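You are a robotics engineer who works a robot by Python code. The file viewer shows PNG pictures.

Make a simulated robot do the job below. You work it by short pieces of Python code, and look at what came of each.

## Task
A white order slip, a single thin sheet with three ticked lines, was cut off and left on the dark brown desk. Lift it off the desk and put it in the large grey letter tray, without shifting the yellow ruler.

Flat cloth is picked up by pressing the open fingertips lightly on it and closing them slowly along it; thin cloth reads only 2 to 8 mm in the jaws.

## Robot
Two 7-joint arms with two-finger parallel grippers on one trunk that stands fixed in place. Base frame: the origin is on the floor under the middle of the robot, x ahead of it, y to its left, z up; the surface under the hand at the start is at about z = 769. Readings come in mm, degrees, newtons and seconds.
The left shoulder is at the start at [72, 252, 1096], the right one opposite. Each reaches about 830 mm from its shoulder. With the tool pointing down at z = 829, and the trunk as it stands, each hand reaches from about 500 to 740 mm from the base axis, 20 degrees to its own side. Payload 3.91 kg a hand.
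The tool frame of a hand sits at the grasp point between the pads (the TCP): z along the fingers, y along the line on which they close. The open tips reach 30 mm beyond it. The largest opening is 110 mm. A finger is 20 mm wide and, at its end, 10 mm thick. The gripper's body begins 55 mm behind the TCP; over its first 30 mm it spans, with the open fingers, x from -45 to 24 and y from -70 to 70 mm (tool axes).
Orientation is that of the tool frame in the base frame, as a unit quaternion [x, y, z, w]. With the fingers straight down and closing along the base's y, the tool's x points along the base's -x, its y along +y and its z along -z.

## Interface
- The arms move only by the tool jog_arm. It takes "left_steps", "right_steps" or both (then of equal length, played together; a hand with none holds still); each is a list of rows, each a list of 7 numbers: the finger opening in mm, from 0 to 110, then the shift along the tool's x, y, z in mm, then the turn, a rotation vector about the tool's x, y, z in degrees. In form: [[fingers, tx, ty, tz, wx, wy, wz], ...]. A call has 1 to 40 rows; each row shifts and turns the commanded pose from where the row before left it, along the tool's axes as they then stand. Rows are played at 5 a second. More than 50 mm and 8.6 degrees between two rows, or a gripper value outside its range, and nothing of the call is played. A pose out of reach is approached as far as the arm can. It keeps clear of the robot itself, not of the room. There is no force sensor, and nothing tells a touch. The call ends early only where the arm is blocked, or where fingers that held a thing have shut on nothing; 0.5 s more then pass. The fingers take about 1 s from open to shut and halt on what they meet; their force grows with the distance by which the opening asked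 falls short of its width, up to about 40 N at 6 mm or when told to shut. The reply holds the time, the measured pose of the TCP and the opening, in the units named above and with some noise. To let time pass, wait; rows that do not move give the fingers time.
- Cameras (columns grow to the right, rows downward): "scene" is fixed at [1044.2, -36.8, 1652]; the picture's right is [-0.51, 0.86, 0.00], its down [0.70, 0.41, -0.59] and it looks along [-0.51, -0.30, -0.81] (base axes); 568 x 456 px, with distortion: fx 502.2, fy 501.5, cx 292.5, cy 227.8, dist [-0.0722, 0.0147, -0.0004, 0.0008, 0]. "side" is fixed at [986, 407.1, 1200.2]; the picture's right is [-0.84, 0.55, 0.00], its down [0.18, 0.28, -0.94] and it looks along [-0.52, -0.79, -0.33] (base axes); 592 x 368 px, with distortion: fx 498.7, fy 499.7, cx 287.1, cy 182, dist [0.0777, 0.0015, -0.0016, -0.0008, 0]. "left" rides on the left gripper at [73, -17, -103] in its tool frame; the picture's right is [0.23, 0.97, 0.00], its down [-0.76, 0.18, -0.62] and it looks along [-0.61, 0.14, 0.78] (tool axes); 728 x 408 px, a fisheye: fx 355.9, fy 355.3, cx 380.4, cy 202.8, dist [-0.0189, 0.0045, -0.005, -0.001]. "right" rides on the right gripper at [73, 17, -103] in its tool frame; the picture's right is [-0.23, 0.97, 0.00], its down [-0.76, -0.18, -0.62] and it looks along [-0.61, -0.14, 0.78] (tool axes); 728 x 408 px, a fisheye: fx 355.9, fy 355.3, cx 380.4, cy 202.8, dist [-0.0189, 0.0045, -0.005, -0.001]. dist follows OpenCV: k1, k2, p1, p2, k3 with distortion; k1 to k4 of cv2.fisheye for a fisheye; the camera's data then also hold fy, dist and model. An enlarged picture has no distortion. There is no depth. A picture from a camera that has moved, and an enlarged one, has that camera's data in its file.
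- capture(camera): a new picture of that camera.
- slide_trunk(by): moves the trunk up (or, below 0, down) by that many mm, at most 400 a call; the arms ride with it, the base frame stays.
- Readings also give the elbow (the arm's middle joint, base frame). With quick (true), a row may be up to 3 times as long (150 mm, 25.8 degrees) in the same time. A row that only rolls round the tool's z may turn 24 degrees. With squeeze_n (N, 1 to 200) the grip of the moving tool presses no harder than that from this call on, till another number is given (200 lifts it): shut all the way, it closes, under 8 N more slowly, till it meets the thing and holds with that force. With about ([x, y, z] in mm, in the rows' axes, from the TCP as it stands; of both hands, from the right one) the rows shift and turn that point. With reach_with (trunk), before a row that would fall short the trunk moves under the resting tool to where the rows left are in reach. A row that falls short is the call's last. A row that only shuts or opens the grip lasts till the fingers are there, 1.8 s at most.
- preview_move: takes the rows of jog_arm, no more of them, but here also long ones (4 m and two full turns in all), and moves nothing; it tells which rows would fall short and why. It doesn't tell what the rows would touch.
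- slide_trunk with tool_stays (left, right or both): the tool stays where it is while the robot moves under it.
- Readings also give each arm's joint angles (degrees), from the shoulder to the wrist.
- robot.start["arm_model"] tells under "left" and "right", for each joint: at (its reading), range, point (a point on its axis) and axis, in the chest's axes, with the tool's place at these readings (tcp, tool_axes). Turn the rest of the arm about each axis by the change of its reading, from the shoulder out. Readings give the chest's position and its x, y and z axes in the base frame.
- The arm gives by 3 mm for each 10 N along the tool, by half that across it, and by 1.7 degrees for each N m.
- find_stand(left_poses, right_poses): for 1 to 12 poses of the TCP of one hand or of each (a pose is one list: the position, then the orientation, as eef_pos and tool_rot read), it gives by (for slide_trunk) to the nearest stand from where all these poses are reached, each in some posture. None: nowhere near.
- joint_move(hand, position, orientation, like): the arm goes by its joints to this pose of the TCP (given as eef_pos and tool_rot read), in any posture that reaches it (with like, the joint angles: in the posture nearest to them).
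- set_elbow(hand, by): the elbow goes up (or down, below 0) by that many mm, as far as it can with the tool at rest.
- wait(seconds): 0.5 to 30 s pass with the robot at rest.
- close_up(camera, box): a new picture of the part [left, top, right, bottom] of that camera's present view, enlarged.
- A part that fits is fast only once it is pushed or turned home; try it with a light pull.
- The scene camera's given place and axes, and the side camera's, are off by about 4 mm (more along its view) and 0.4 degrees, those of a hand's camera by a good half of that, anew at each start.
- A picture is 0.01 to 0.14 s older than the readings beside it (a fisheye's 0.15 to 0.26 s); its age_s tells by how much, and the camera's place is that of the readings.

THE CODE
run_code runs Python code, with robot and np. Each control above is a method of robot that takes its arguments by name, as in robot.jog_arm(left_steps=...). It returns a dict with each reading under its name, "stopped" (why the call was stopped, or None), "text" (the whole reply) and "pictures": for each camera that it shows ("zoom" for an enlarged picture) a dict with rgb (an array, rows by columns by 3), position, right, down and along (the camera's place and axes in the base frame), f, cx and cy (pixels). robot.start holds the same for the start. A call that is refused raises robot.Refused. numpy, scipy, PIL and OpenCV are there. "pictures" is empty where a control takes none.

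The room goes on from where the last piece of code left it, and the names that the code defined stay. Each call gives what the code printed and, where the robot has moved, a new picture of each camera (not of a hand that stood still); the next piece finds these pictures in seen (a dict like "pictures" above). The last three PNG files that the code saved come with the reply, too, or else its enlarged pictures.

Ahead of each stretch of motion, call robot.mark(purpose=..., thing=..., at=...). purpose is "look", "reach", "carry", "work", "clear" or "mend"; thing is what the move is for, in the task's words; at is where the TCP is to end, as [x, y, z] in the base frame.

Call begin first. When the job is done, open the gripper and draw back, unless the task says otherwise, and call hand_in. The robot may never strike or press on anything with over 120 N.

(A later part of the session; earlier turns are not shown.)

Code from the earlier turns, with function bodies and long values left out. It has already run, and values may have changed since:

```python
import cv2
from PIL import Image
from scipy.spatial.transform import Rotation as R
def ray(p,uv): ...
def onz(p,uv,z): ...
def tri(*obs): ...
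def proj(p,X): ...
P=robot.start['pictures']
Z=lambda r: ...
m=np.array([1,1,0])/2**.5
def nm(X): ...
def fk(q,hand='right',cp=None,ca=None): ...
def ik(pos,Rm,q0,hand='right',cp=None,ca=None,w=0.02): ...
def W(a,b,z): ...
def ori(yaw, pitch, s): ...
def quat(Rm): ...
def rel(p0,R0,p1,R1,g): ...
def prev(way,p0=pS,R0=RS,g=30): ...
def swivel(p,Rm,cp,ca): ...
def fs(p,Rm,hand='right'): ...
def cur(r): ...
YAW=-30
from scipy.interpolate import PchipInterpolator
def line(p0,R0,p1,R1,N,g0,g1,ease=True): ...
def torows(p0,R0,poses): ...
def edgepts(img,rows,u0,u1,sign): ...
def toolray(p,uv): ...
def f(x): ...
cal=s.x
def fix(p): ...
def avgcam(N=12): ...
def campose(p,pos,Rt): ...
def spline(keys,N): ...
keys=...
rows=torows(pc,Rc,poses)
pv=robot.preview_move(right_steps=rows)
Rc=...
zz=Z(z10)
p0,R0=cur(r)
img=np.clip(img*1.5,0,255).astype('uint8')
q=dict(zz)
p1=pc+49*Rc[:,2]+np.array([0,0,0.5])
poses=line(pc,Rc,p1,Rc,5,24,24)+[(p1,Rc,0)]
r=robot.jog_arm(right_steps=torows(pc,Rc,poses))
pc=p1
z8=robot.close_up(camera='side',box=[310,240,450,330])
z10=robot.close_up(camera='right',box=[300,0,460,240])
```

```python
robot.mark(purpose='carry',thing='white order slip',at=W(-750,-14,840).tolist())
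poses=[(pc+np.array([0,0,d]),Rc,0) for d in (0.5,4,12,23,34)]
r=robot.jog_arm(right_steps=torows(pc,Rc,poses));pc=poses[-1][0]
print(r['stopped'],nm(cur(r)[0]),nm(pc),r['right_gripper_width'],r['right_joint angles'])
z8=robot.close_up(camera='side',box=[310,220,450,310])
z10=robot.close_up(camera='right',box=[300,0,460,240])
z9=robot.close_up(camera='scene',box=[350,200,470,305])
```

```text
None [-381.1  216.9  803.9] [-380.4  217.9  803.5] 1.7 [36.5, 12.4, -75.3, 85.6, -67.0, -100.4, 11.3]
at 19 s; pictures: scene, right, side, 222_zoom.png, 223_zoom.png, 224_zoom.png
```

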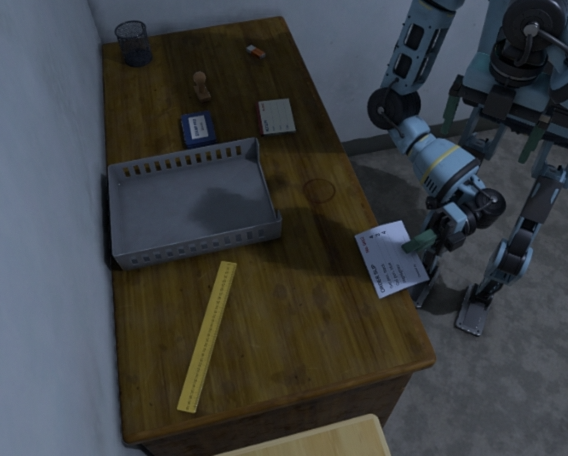

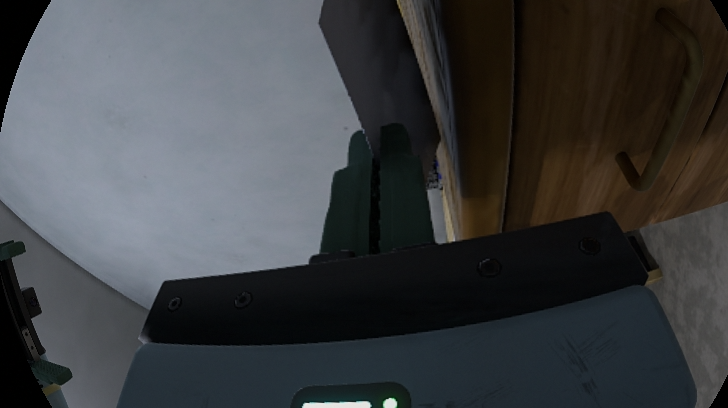

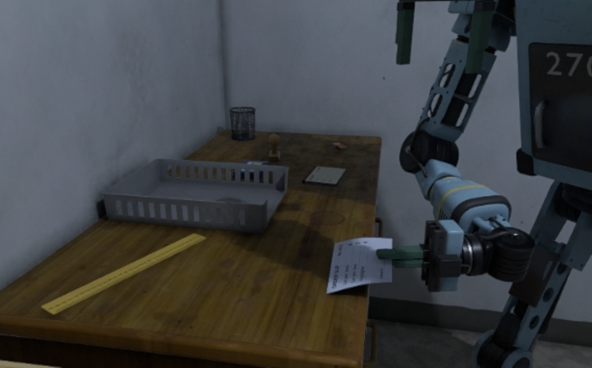

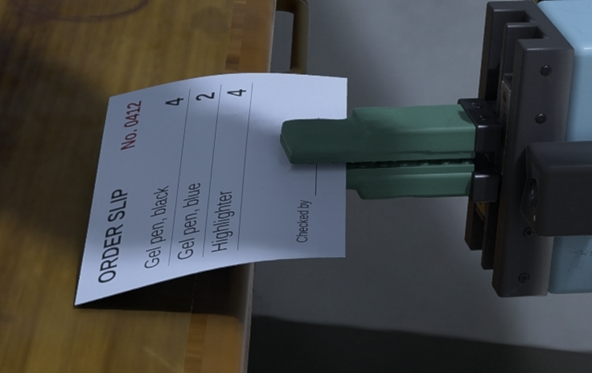

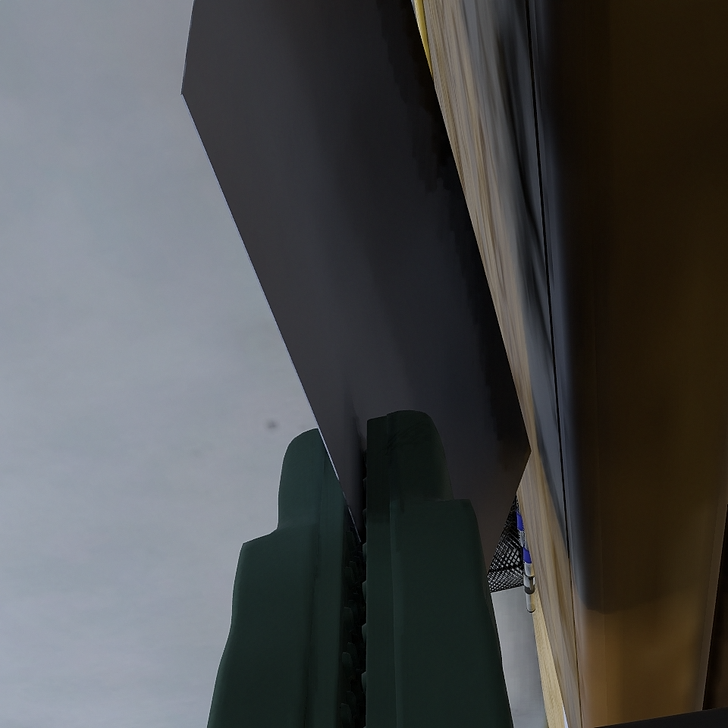

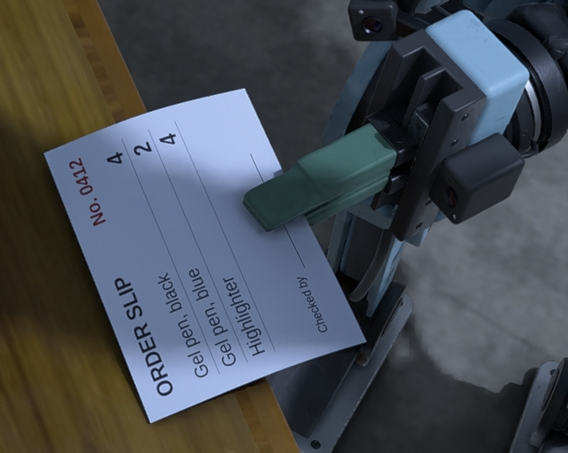

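```python
print('tray by hand cam',[nm(onz(fix(P['right']),uv,832)) for uv in [(305,45),(497,165)]])
Rp=ori(YAW,0,-1)
def tilt(th): return R.from_rotvec(m*np.radians(th)).as_matrix()@Rp
def spline2(keys,N):
    K=np.array(keys,float);f=PchipInterpolator(K[:,0],K[:,1:]);out=[]
    for t in np.linspace(K[0,0],K[-1,0],N+1)[1:]:
        a,b,z,th,g=f(t);Rm=tilt(th)
        out.append((W(a,b,z)-30*Rm[:,2],Rm,max(g,0)))
    return out
T=nm(pc+30*Rc[:,2]);print(T,tilt(45)[:,2])
keys=[(0,*T,0,0),(1,T[0]-1,T[1]-1,T[2]+12,0,0),(4,-435,203,878,8,0),(8,-525,130,932,24,0),(13,-670,40,945,39,0),(17,-782,3,918,45,0),(20,-810,0,878,45,0)]
poses=spline2(keys,20);rows=torows(pc,Rc,poses)
pv=robot.preview_move(right_steps=rows+torows(*poses[-1][:2],[(W(-772,0,795)-30*tilt(45)[:,2],tilt(45),0)]));print(pv['text'])
if 'every row' in pv['text'] and tilt(45)[2,2]<0:
    robot.mark(purpose='carry',thing='white order slip',at=(W(-772,0,795)-30*tilt(45)[:,2]).tolist())
    r=robot.jog_arm(right_steps=rows);pc,Rc=poses[-1][:2]
    print(r['text']);print(nm(cur(r)[0]),nm(pc))
    z8=robot.close_up(camera='side',box=[120,110,320,240])
    z9=robot.close_up(camera='scene',box=[90,120,300,290])
```

```text
tray by hand cam [array([-630. , -141.1,  832. ]), array([-637. ,  108.6,  832. ])]
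[-409.3  225.7  803.5] [ 0.7 -0.3 -0.7]
every row is in reach
clock: 23.8
left_eef_pos: [426.4, -66.0, 1148.1]
left_tool_rot: [0.0, 1.0, -0.001, 0.001]
left_gripper_width: 109.9
left_joint angles: [107.5, -2.5, -64.6, 84.0, 85.7, -115.0, 85.1]
left_elbow: [374.6, 210.0, 1209.5]
right_eef_pos: [551.0, -564.0, 898.8]
right_tool_rot: [-0.399, 0.826, -0.306, 0.256]
right_gripper_width: 1.7
right_joint angles: [35.2, 60.5, -20.0, 90.9, 30.0, -52.3, -29.7]
right_elbow: [116.6, -538.2, 1046.7]
right joints allow a turn about the tool's z of: [360.0, -160.0]
trunk travel left (down, up): [-461.0, 54.0]
chest position: [22.6, -0.9, 1210.7]
chest axes: [[0.9464, 0.0, -0.3231], [0.0, 1.0, 0.0], [0.3231, 0.0, 0.9464]]
[-788.4   -9.2  898.8] [-789.5   -7.8  898.5]
at 24 s; pictures: scene, right, side, 228_zoom.png, 229_zoom.png
```

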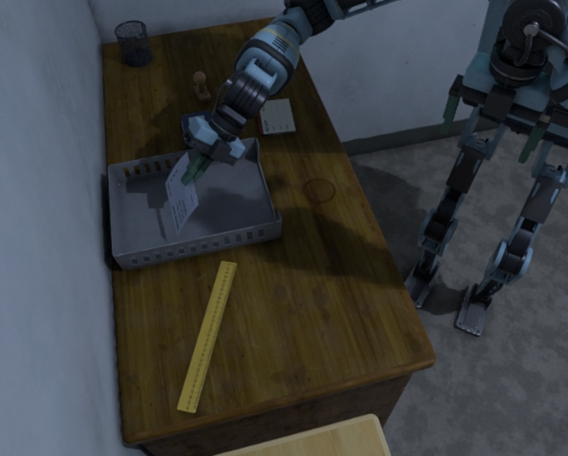

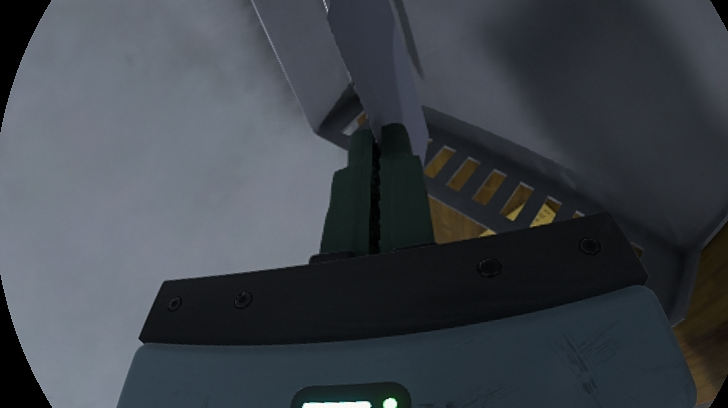

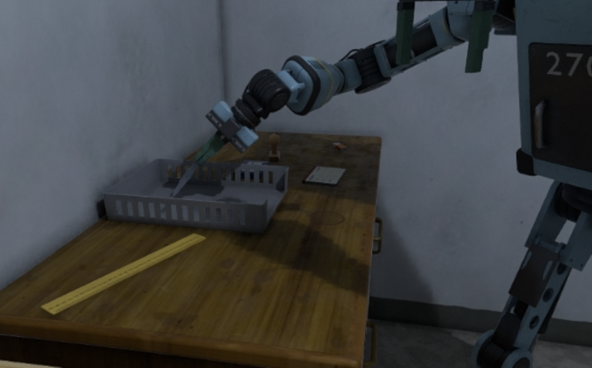

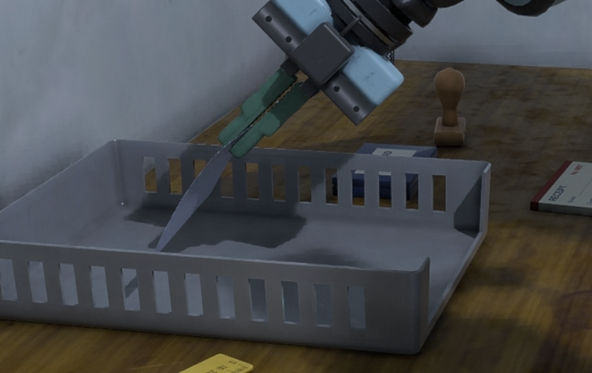

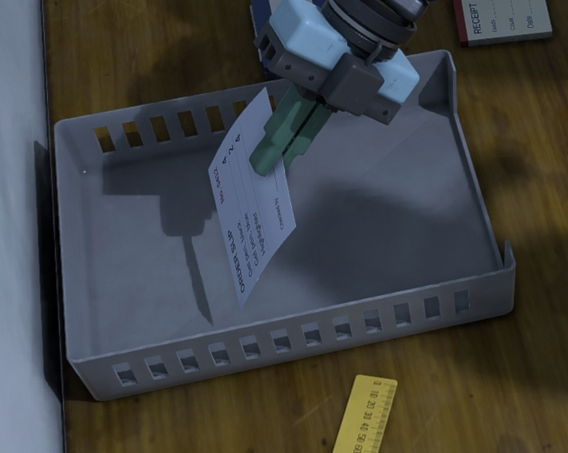

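```python
X,e=tri((Z(z8),(157,251)),(Z(z9),(241,305)));print('corner',nm(X),e)
keys=[(0,-810,0,878,45,0),(3,-808,0,843,45,0),(6,-788,0,815,45,0),(9,-775,0,799,44,0)]
poses=spline2(keys,9);rows=torows(pc,Rc,poses)
pe,Re=poses[-1][:2]
print('cam',nm(pe+Re@np.array([73,17,-103])),'body',[nm(pe+Re@np.array([x,70,z])) for x in (-45,24) for z in (-55,-85)])
pv=robot.preview_move(right_steps=rows);print(pv['text'])
if 'every row' in pv['text']:
    r=robot.jog_arm(right_steps=rows);pc,Rc=pe,Re
    print(r['stopped'],nm(cur(r)[0]),nm(pc),r['right_gripper_width'],r['right_joint angles'])
    z8=robot.close_up(camera='side',box=[120,110,320,240])
    z9=robot.close_up(camera='scene',box=[90,120,300,290])
```

```text
corner [-841.4   86.6  825.5] [0.1, 0.1]
cam [-684.4 -104.9  862.9] body [array([-658.9,   21.5,  813.8]), array([-638.1,   13.7,  833.9]), array([-671.8,  -45.2,  801.4]), array([-650.9,  -52.9,  821.5])]
every row is in reach
None [-754.3   -8.3  818.1] [-754.2   -7.8  819.1] 1.7 [27.3, 54.4, -20.3, 89.6, 17.7, -46.3, -22.7]
at 26 s; pictures: scene, right, side, 233_zoom.png, 234_zoom.png
```

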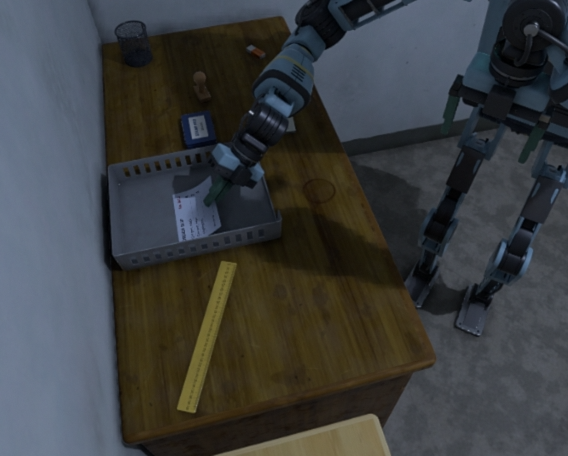

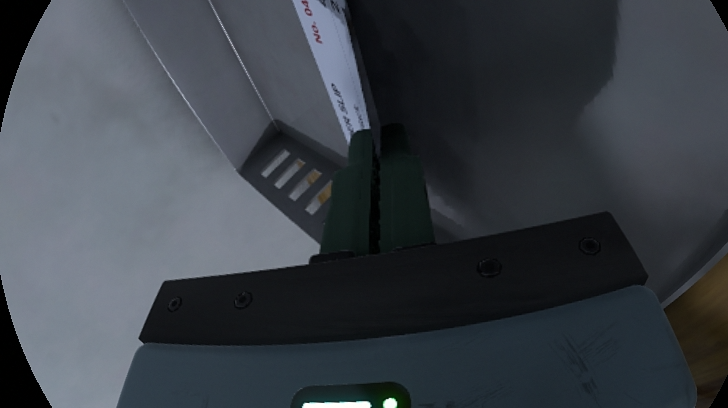

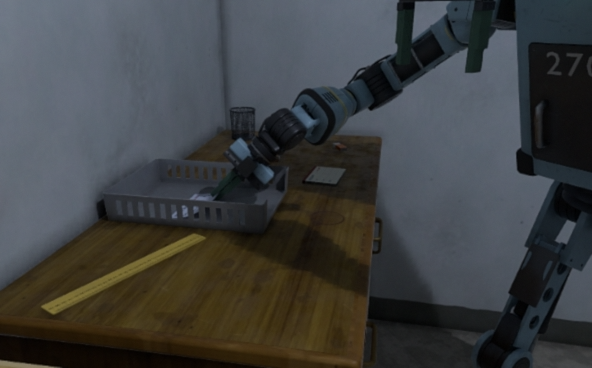

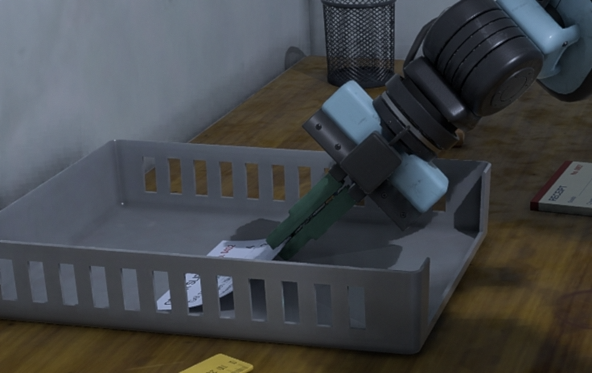

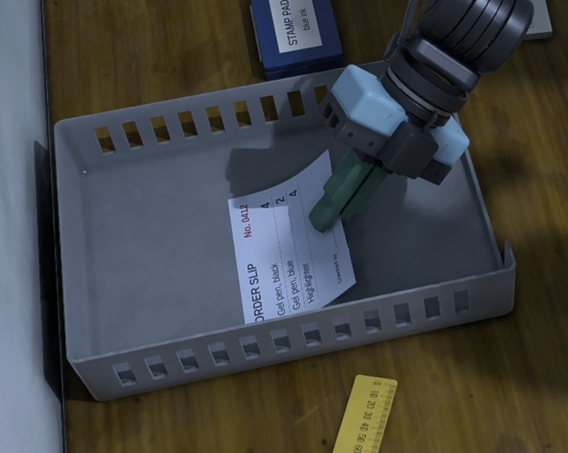

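```python
keys=[(0,-775,0,799,44,24),(1,-770,-1,800,45,24),(3,-750,-5,808,51,28),(5,-728,-10,832,56,42),(8,-700,-15,900,60,70),(11,-685,-18,955,60,90)]
poses=[(pc,Rc,24)]+spline2(keys,11);rows=torows(pc,Rc,poses)
pv=robot.preview_move(right_steps=rows);print(pv['text'])
if 'every row' in pv['text']:
    robot.mark(purpose='clear',thing='white order slip',at=poses[-1][0].tolist())
    r=robot.jog_arm(right_steps=rows);pc,Rc=poses[-1][:2]
    print(r['stopped'],nm(cur(r)[0]),nm(pc),r['right_gripper_width'])
    z8=robot.close_up(camera='side',box=[90,130,310,260])
    z9=robot.close_up(camera='scene',box=[90,120,300,290])
    now=robot.capture(camera='scene')['pictures']['scene']['rgb']
    d=np.clip(np.abs(now.astype(int)-P['scene']['rgb'])*3,0,255).astype('uint8')
    Image.fromarray(Z(z9)['rgb']).save('a.png');Image.fromarray(Z(z8)['rgb']).save('b.png');Image.fromarray(d).save('d.png')
```

```text
every row is in reach
None [-670.9  -27.   979.8] [-670.5  -25.8  980.1] 89.5
at 29 s; pictures: scene, right, side, a.png, b.png, d.png
```

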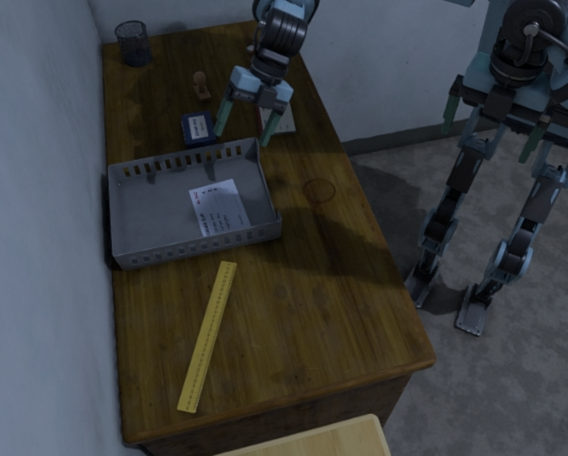

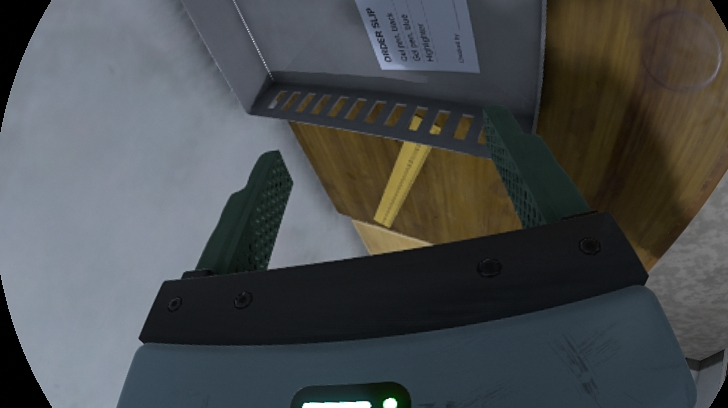

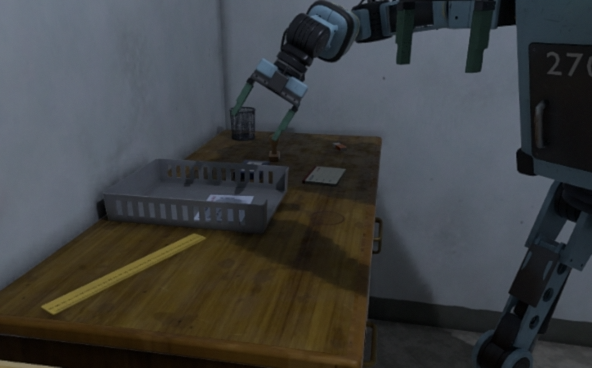

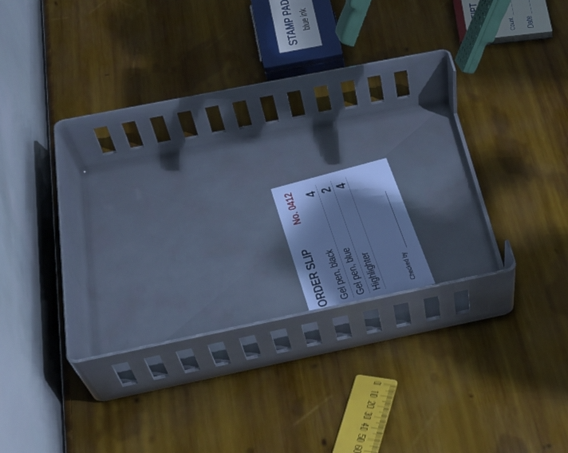

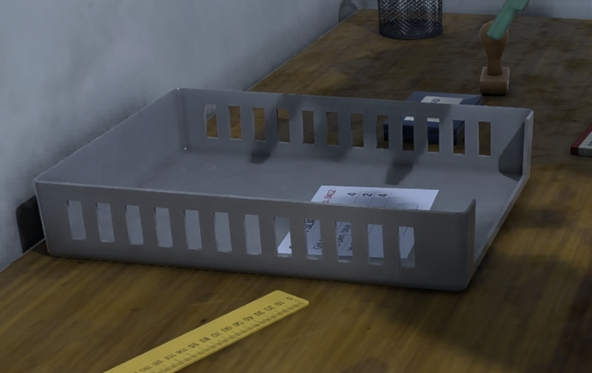

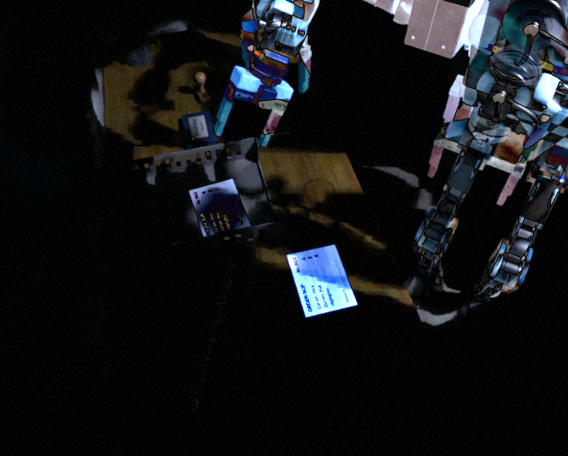

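Request:
hand_in()

```text
Handed in.
```

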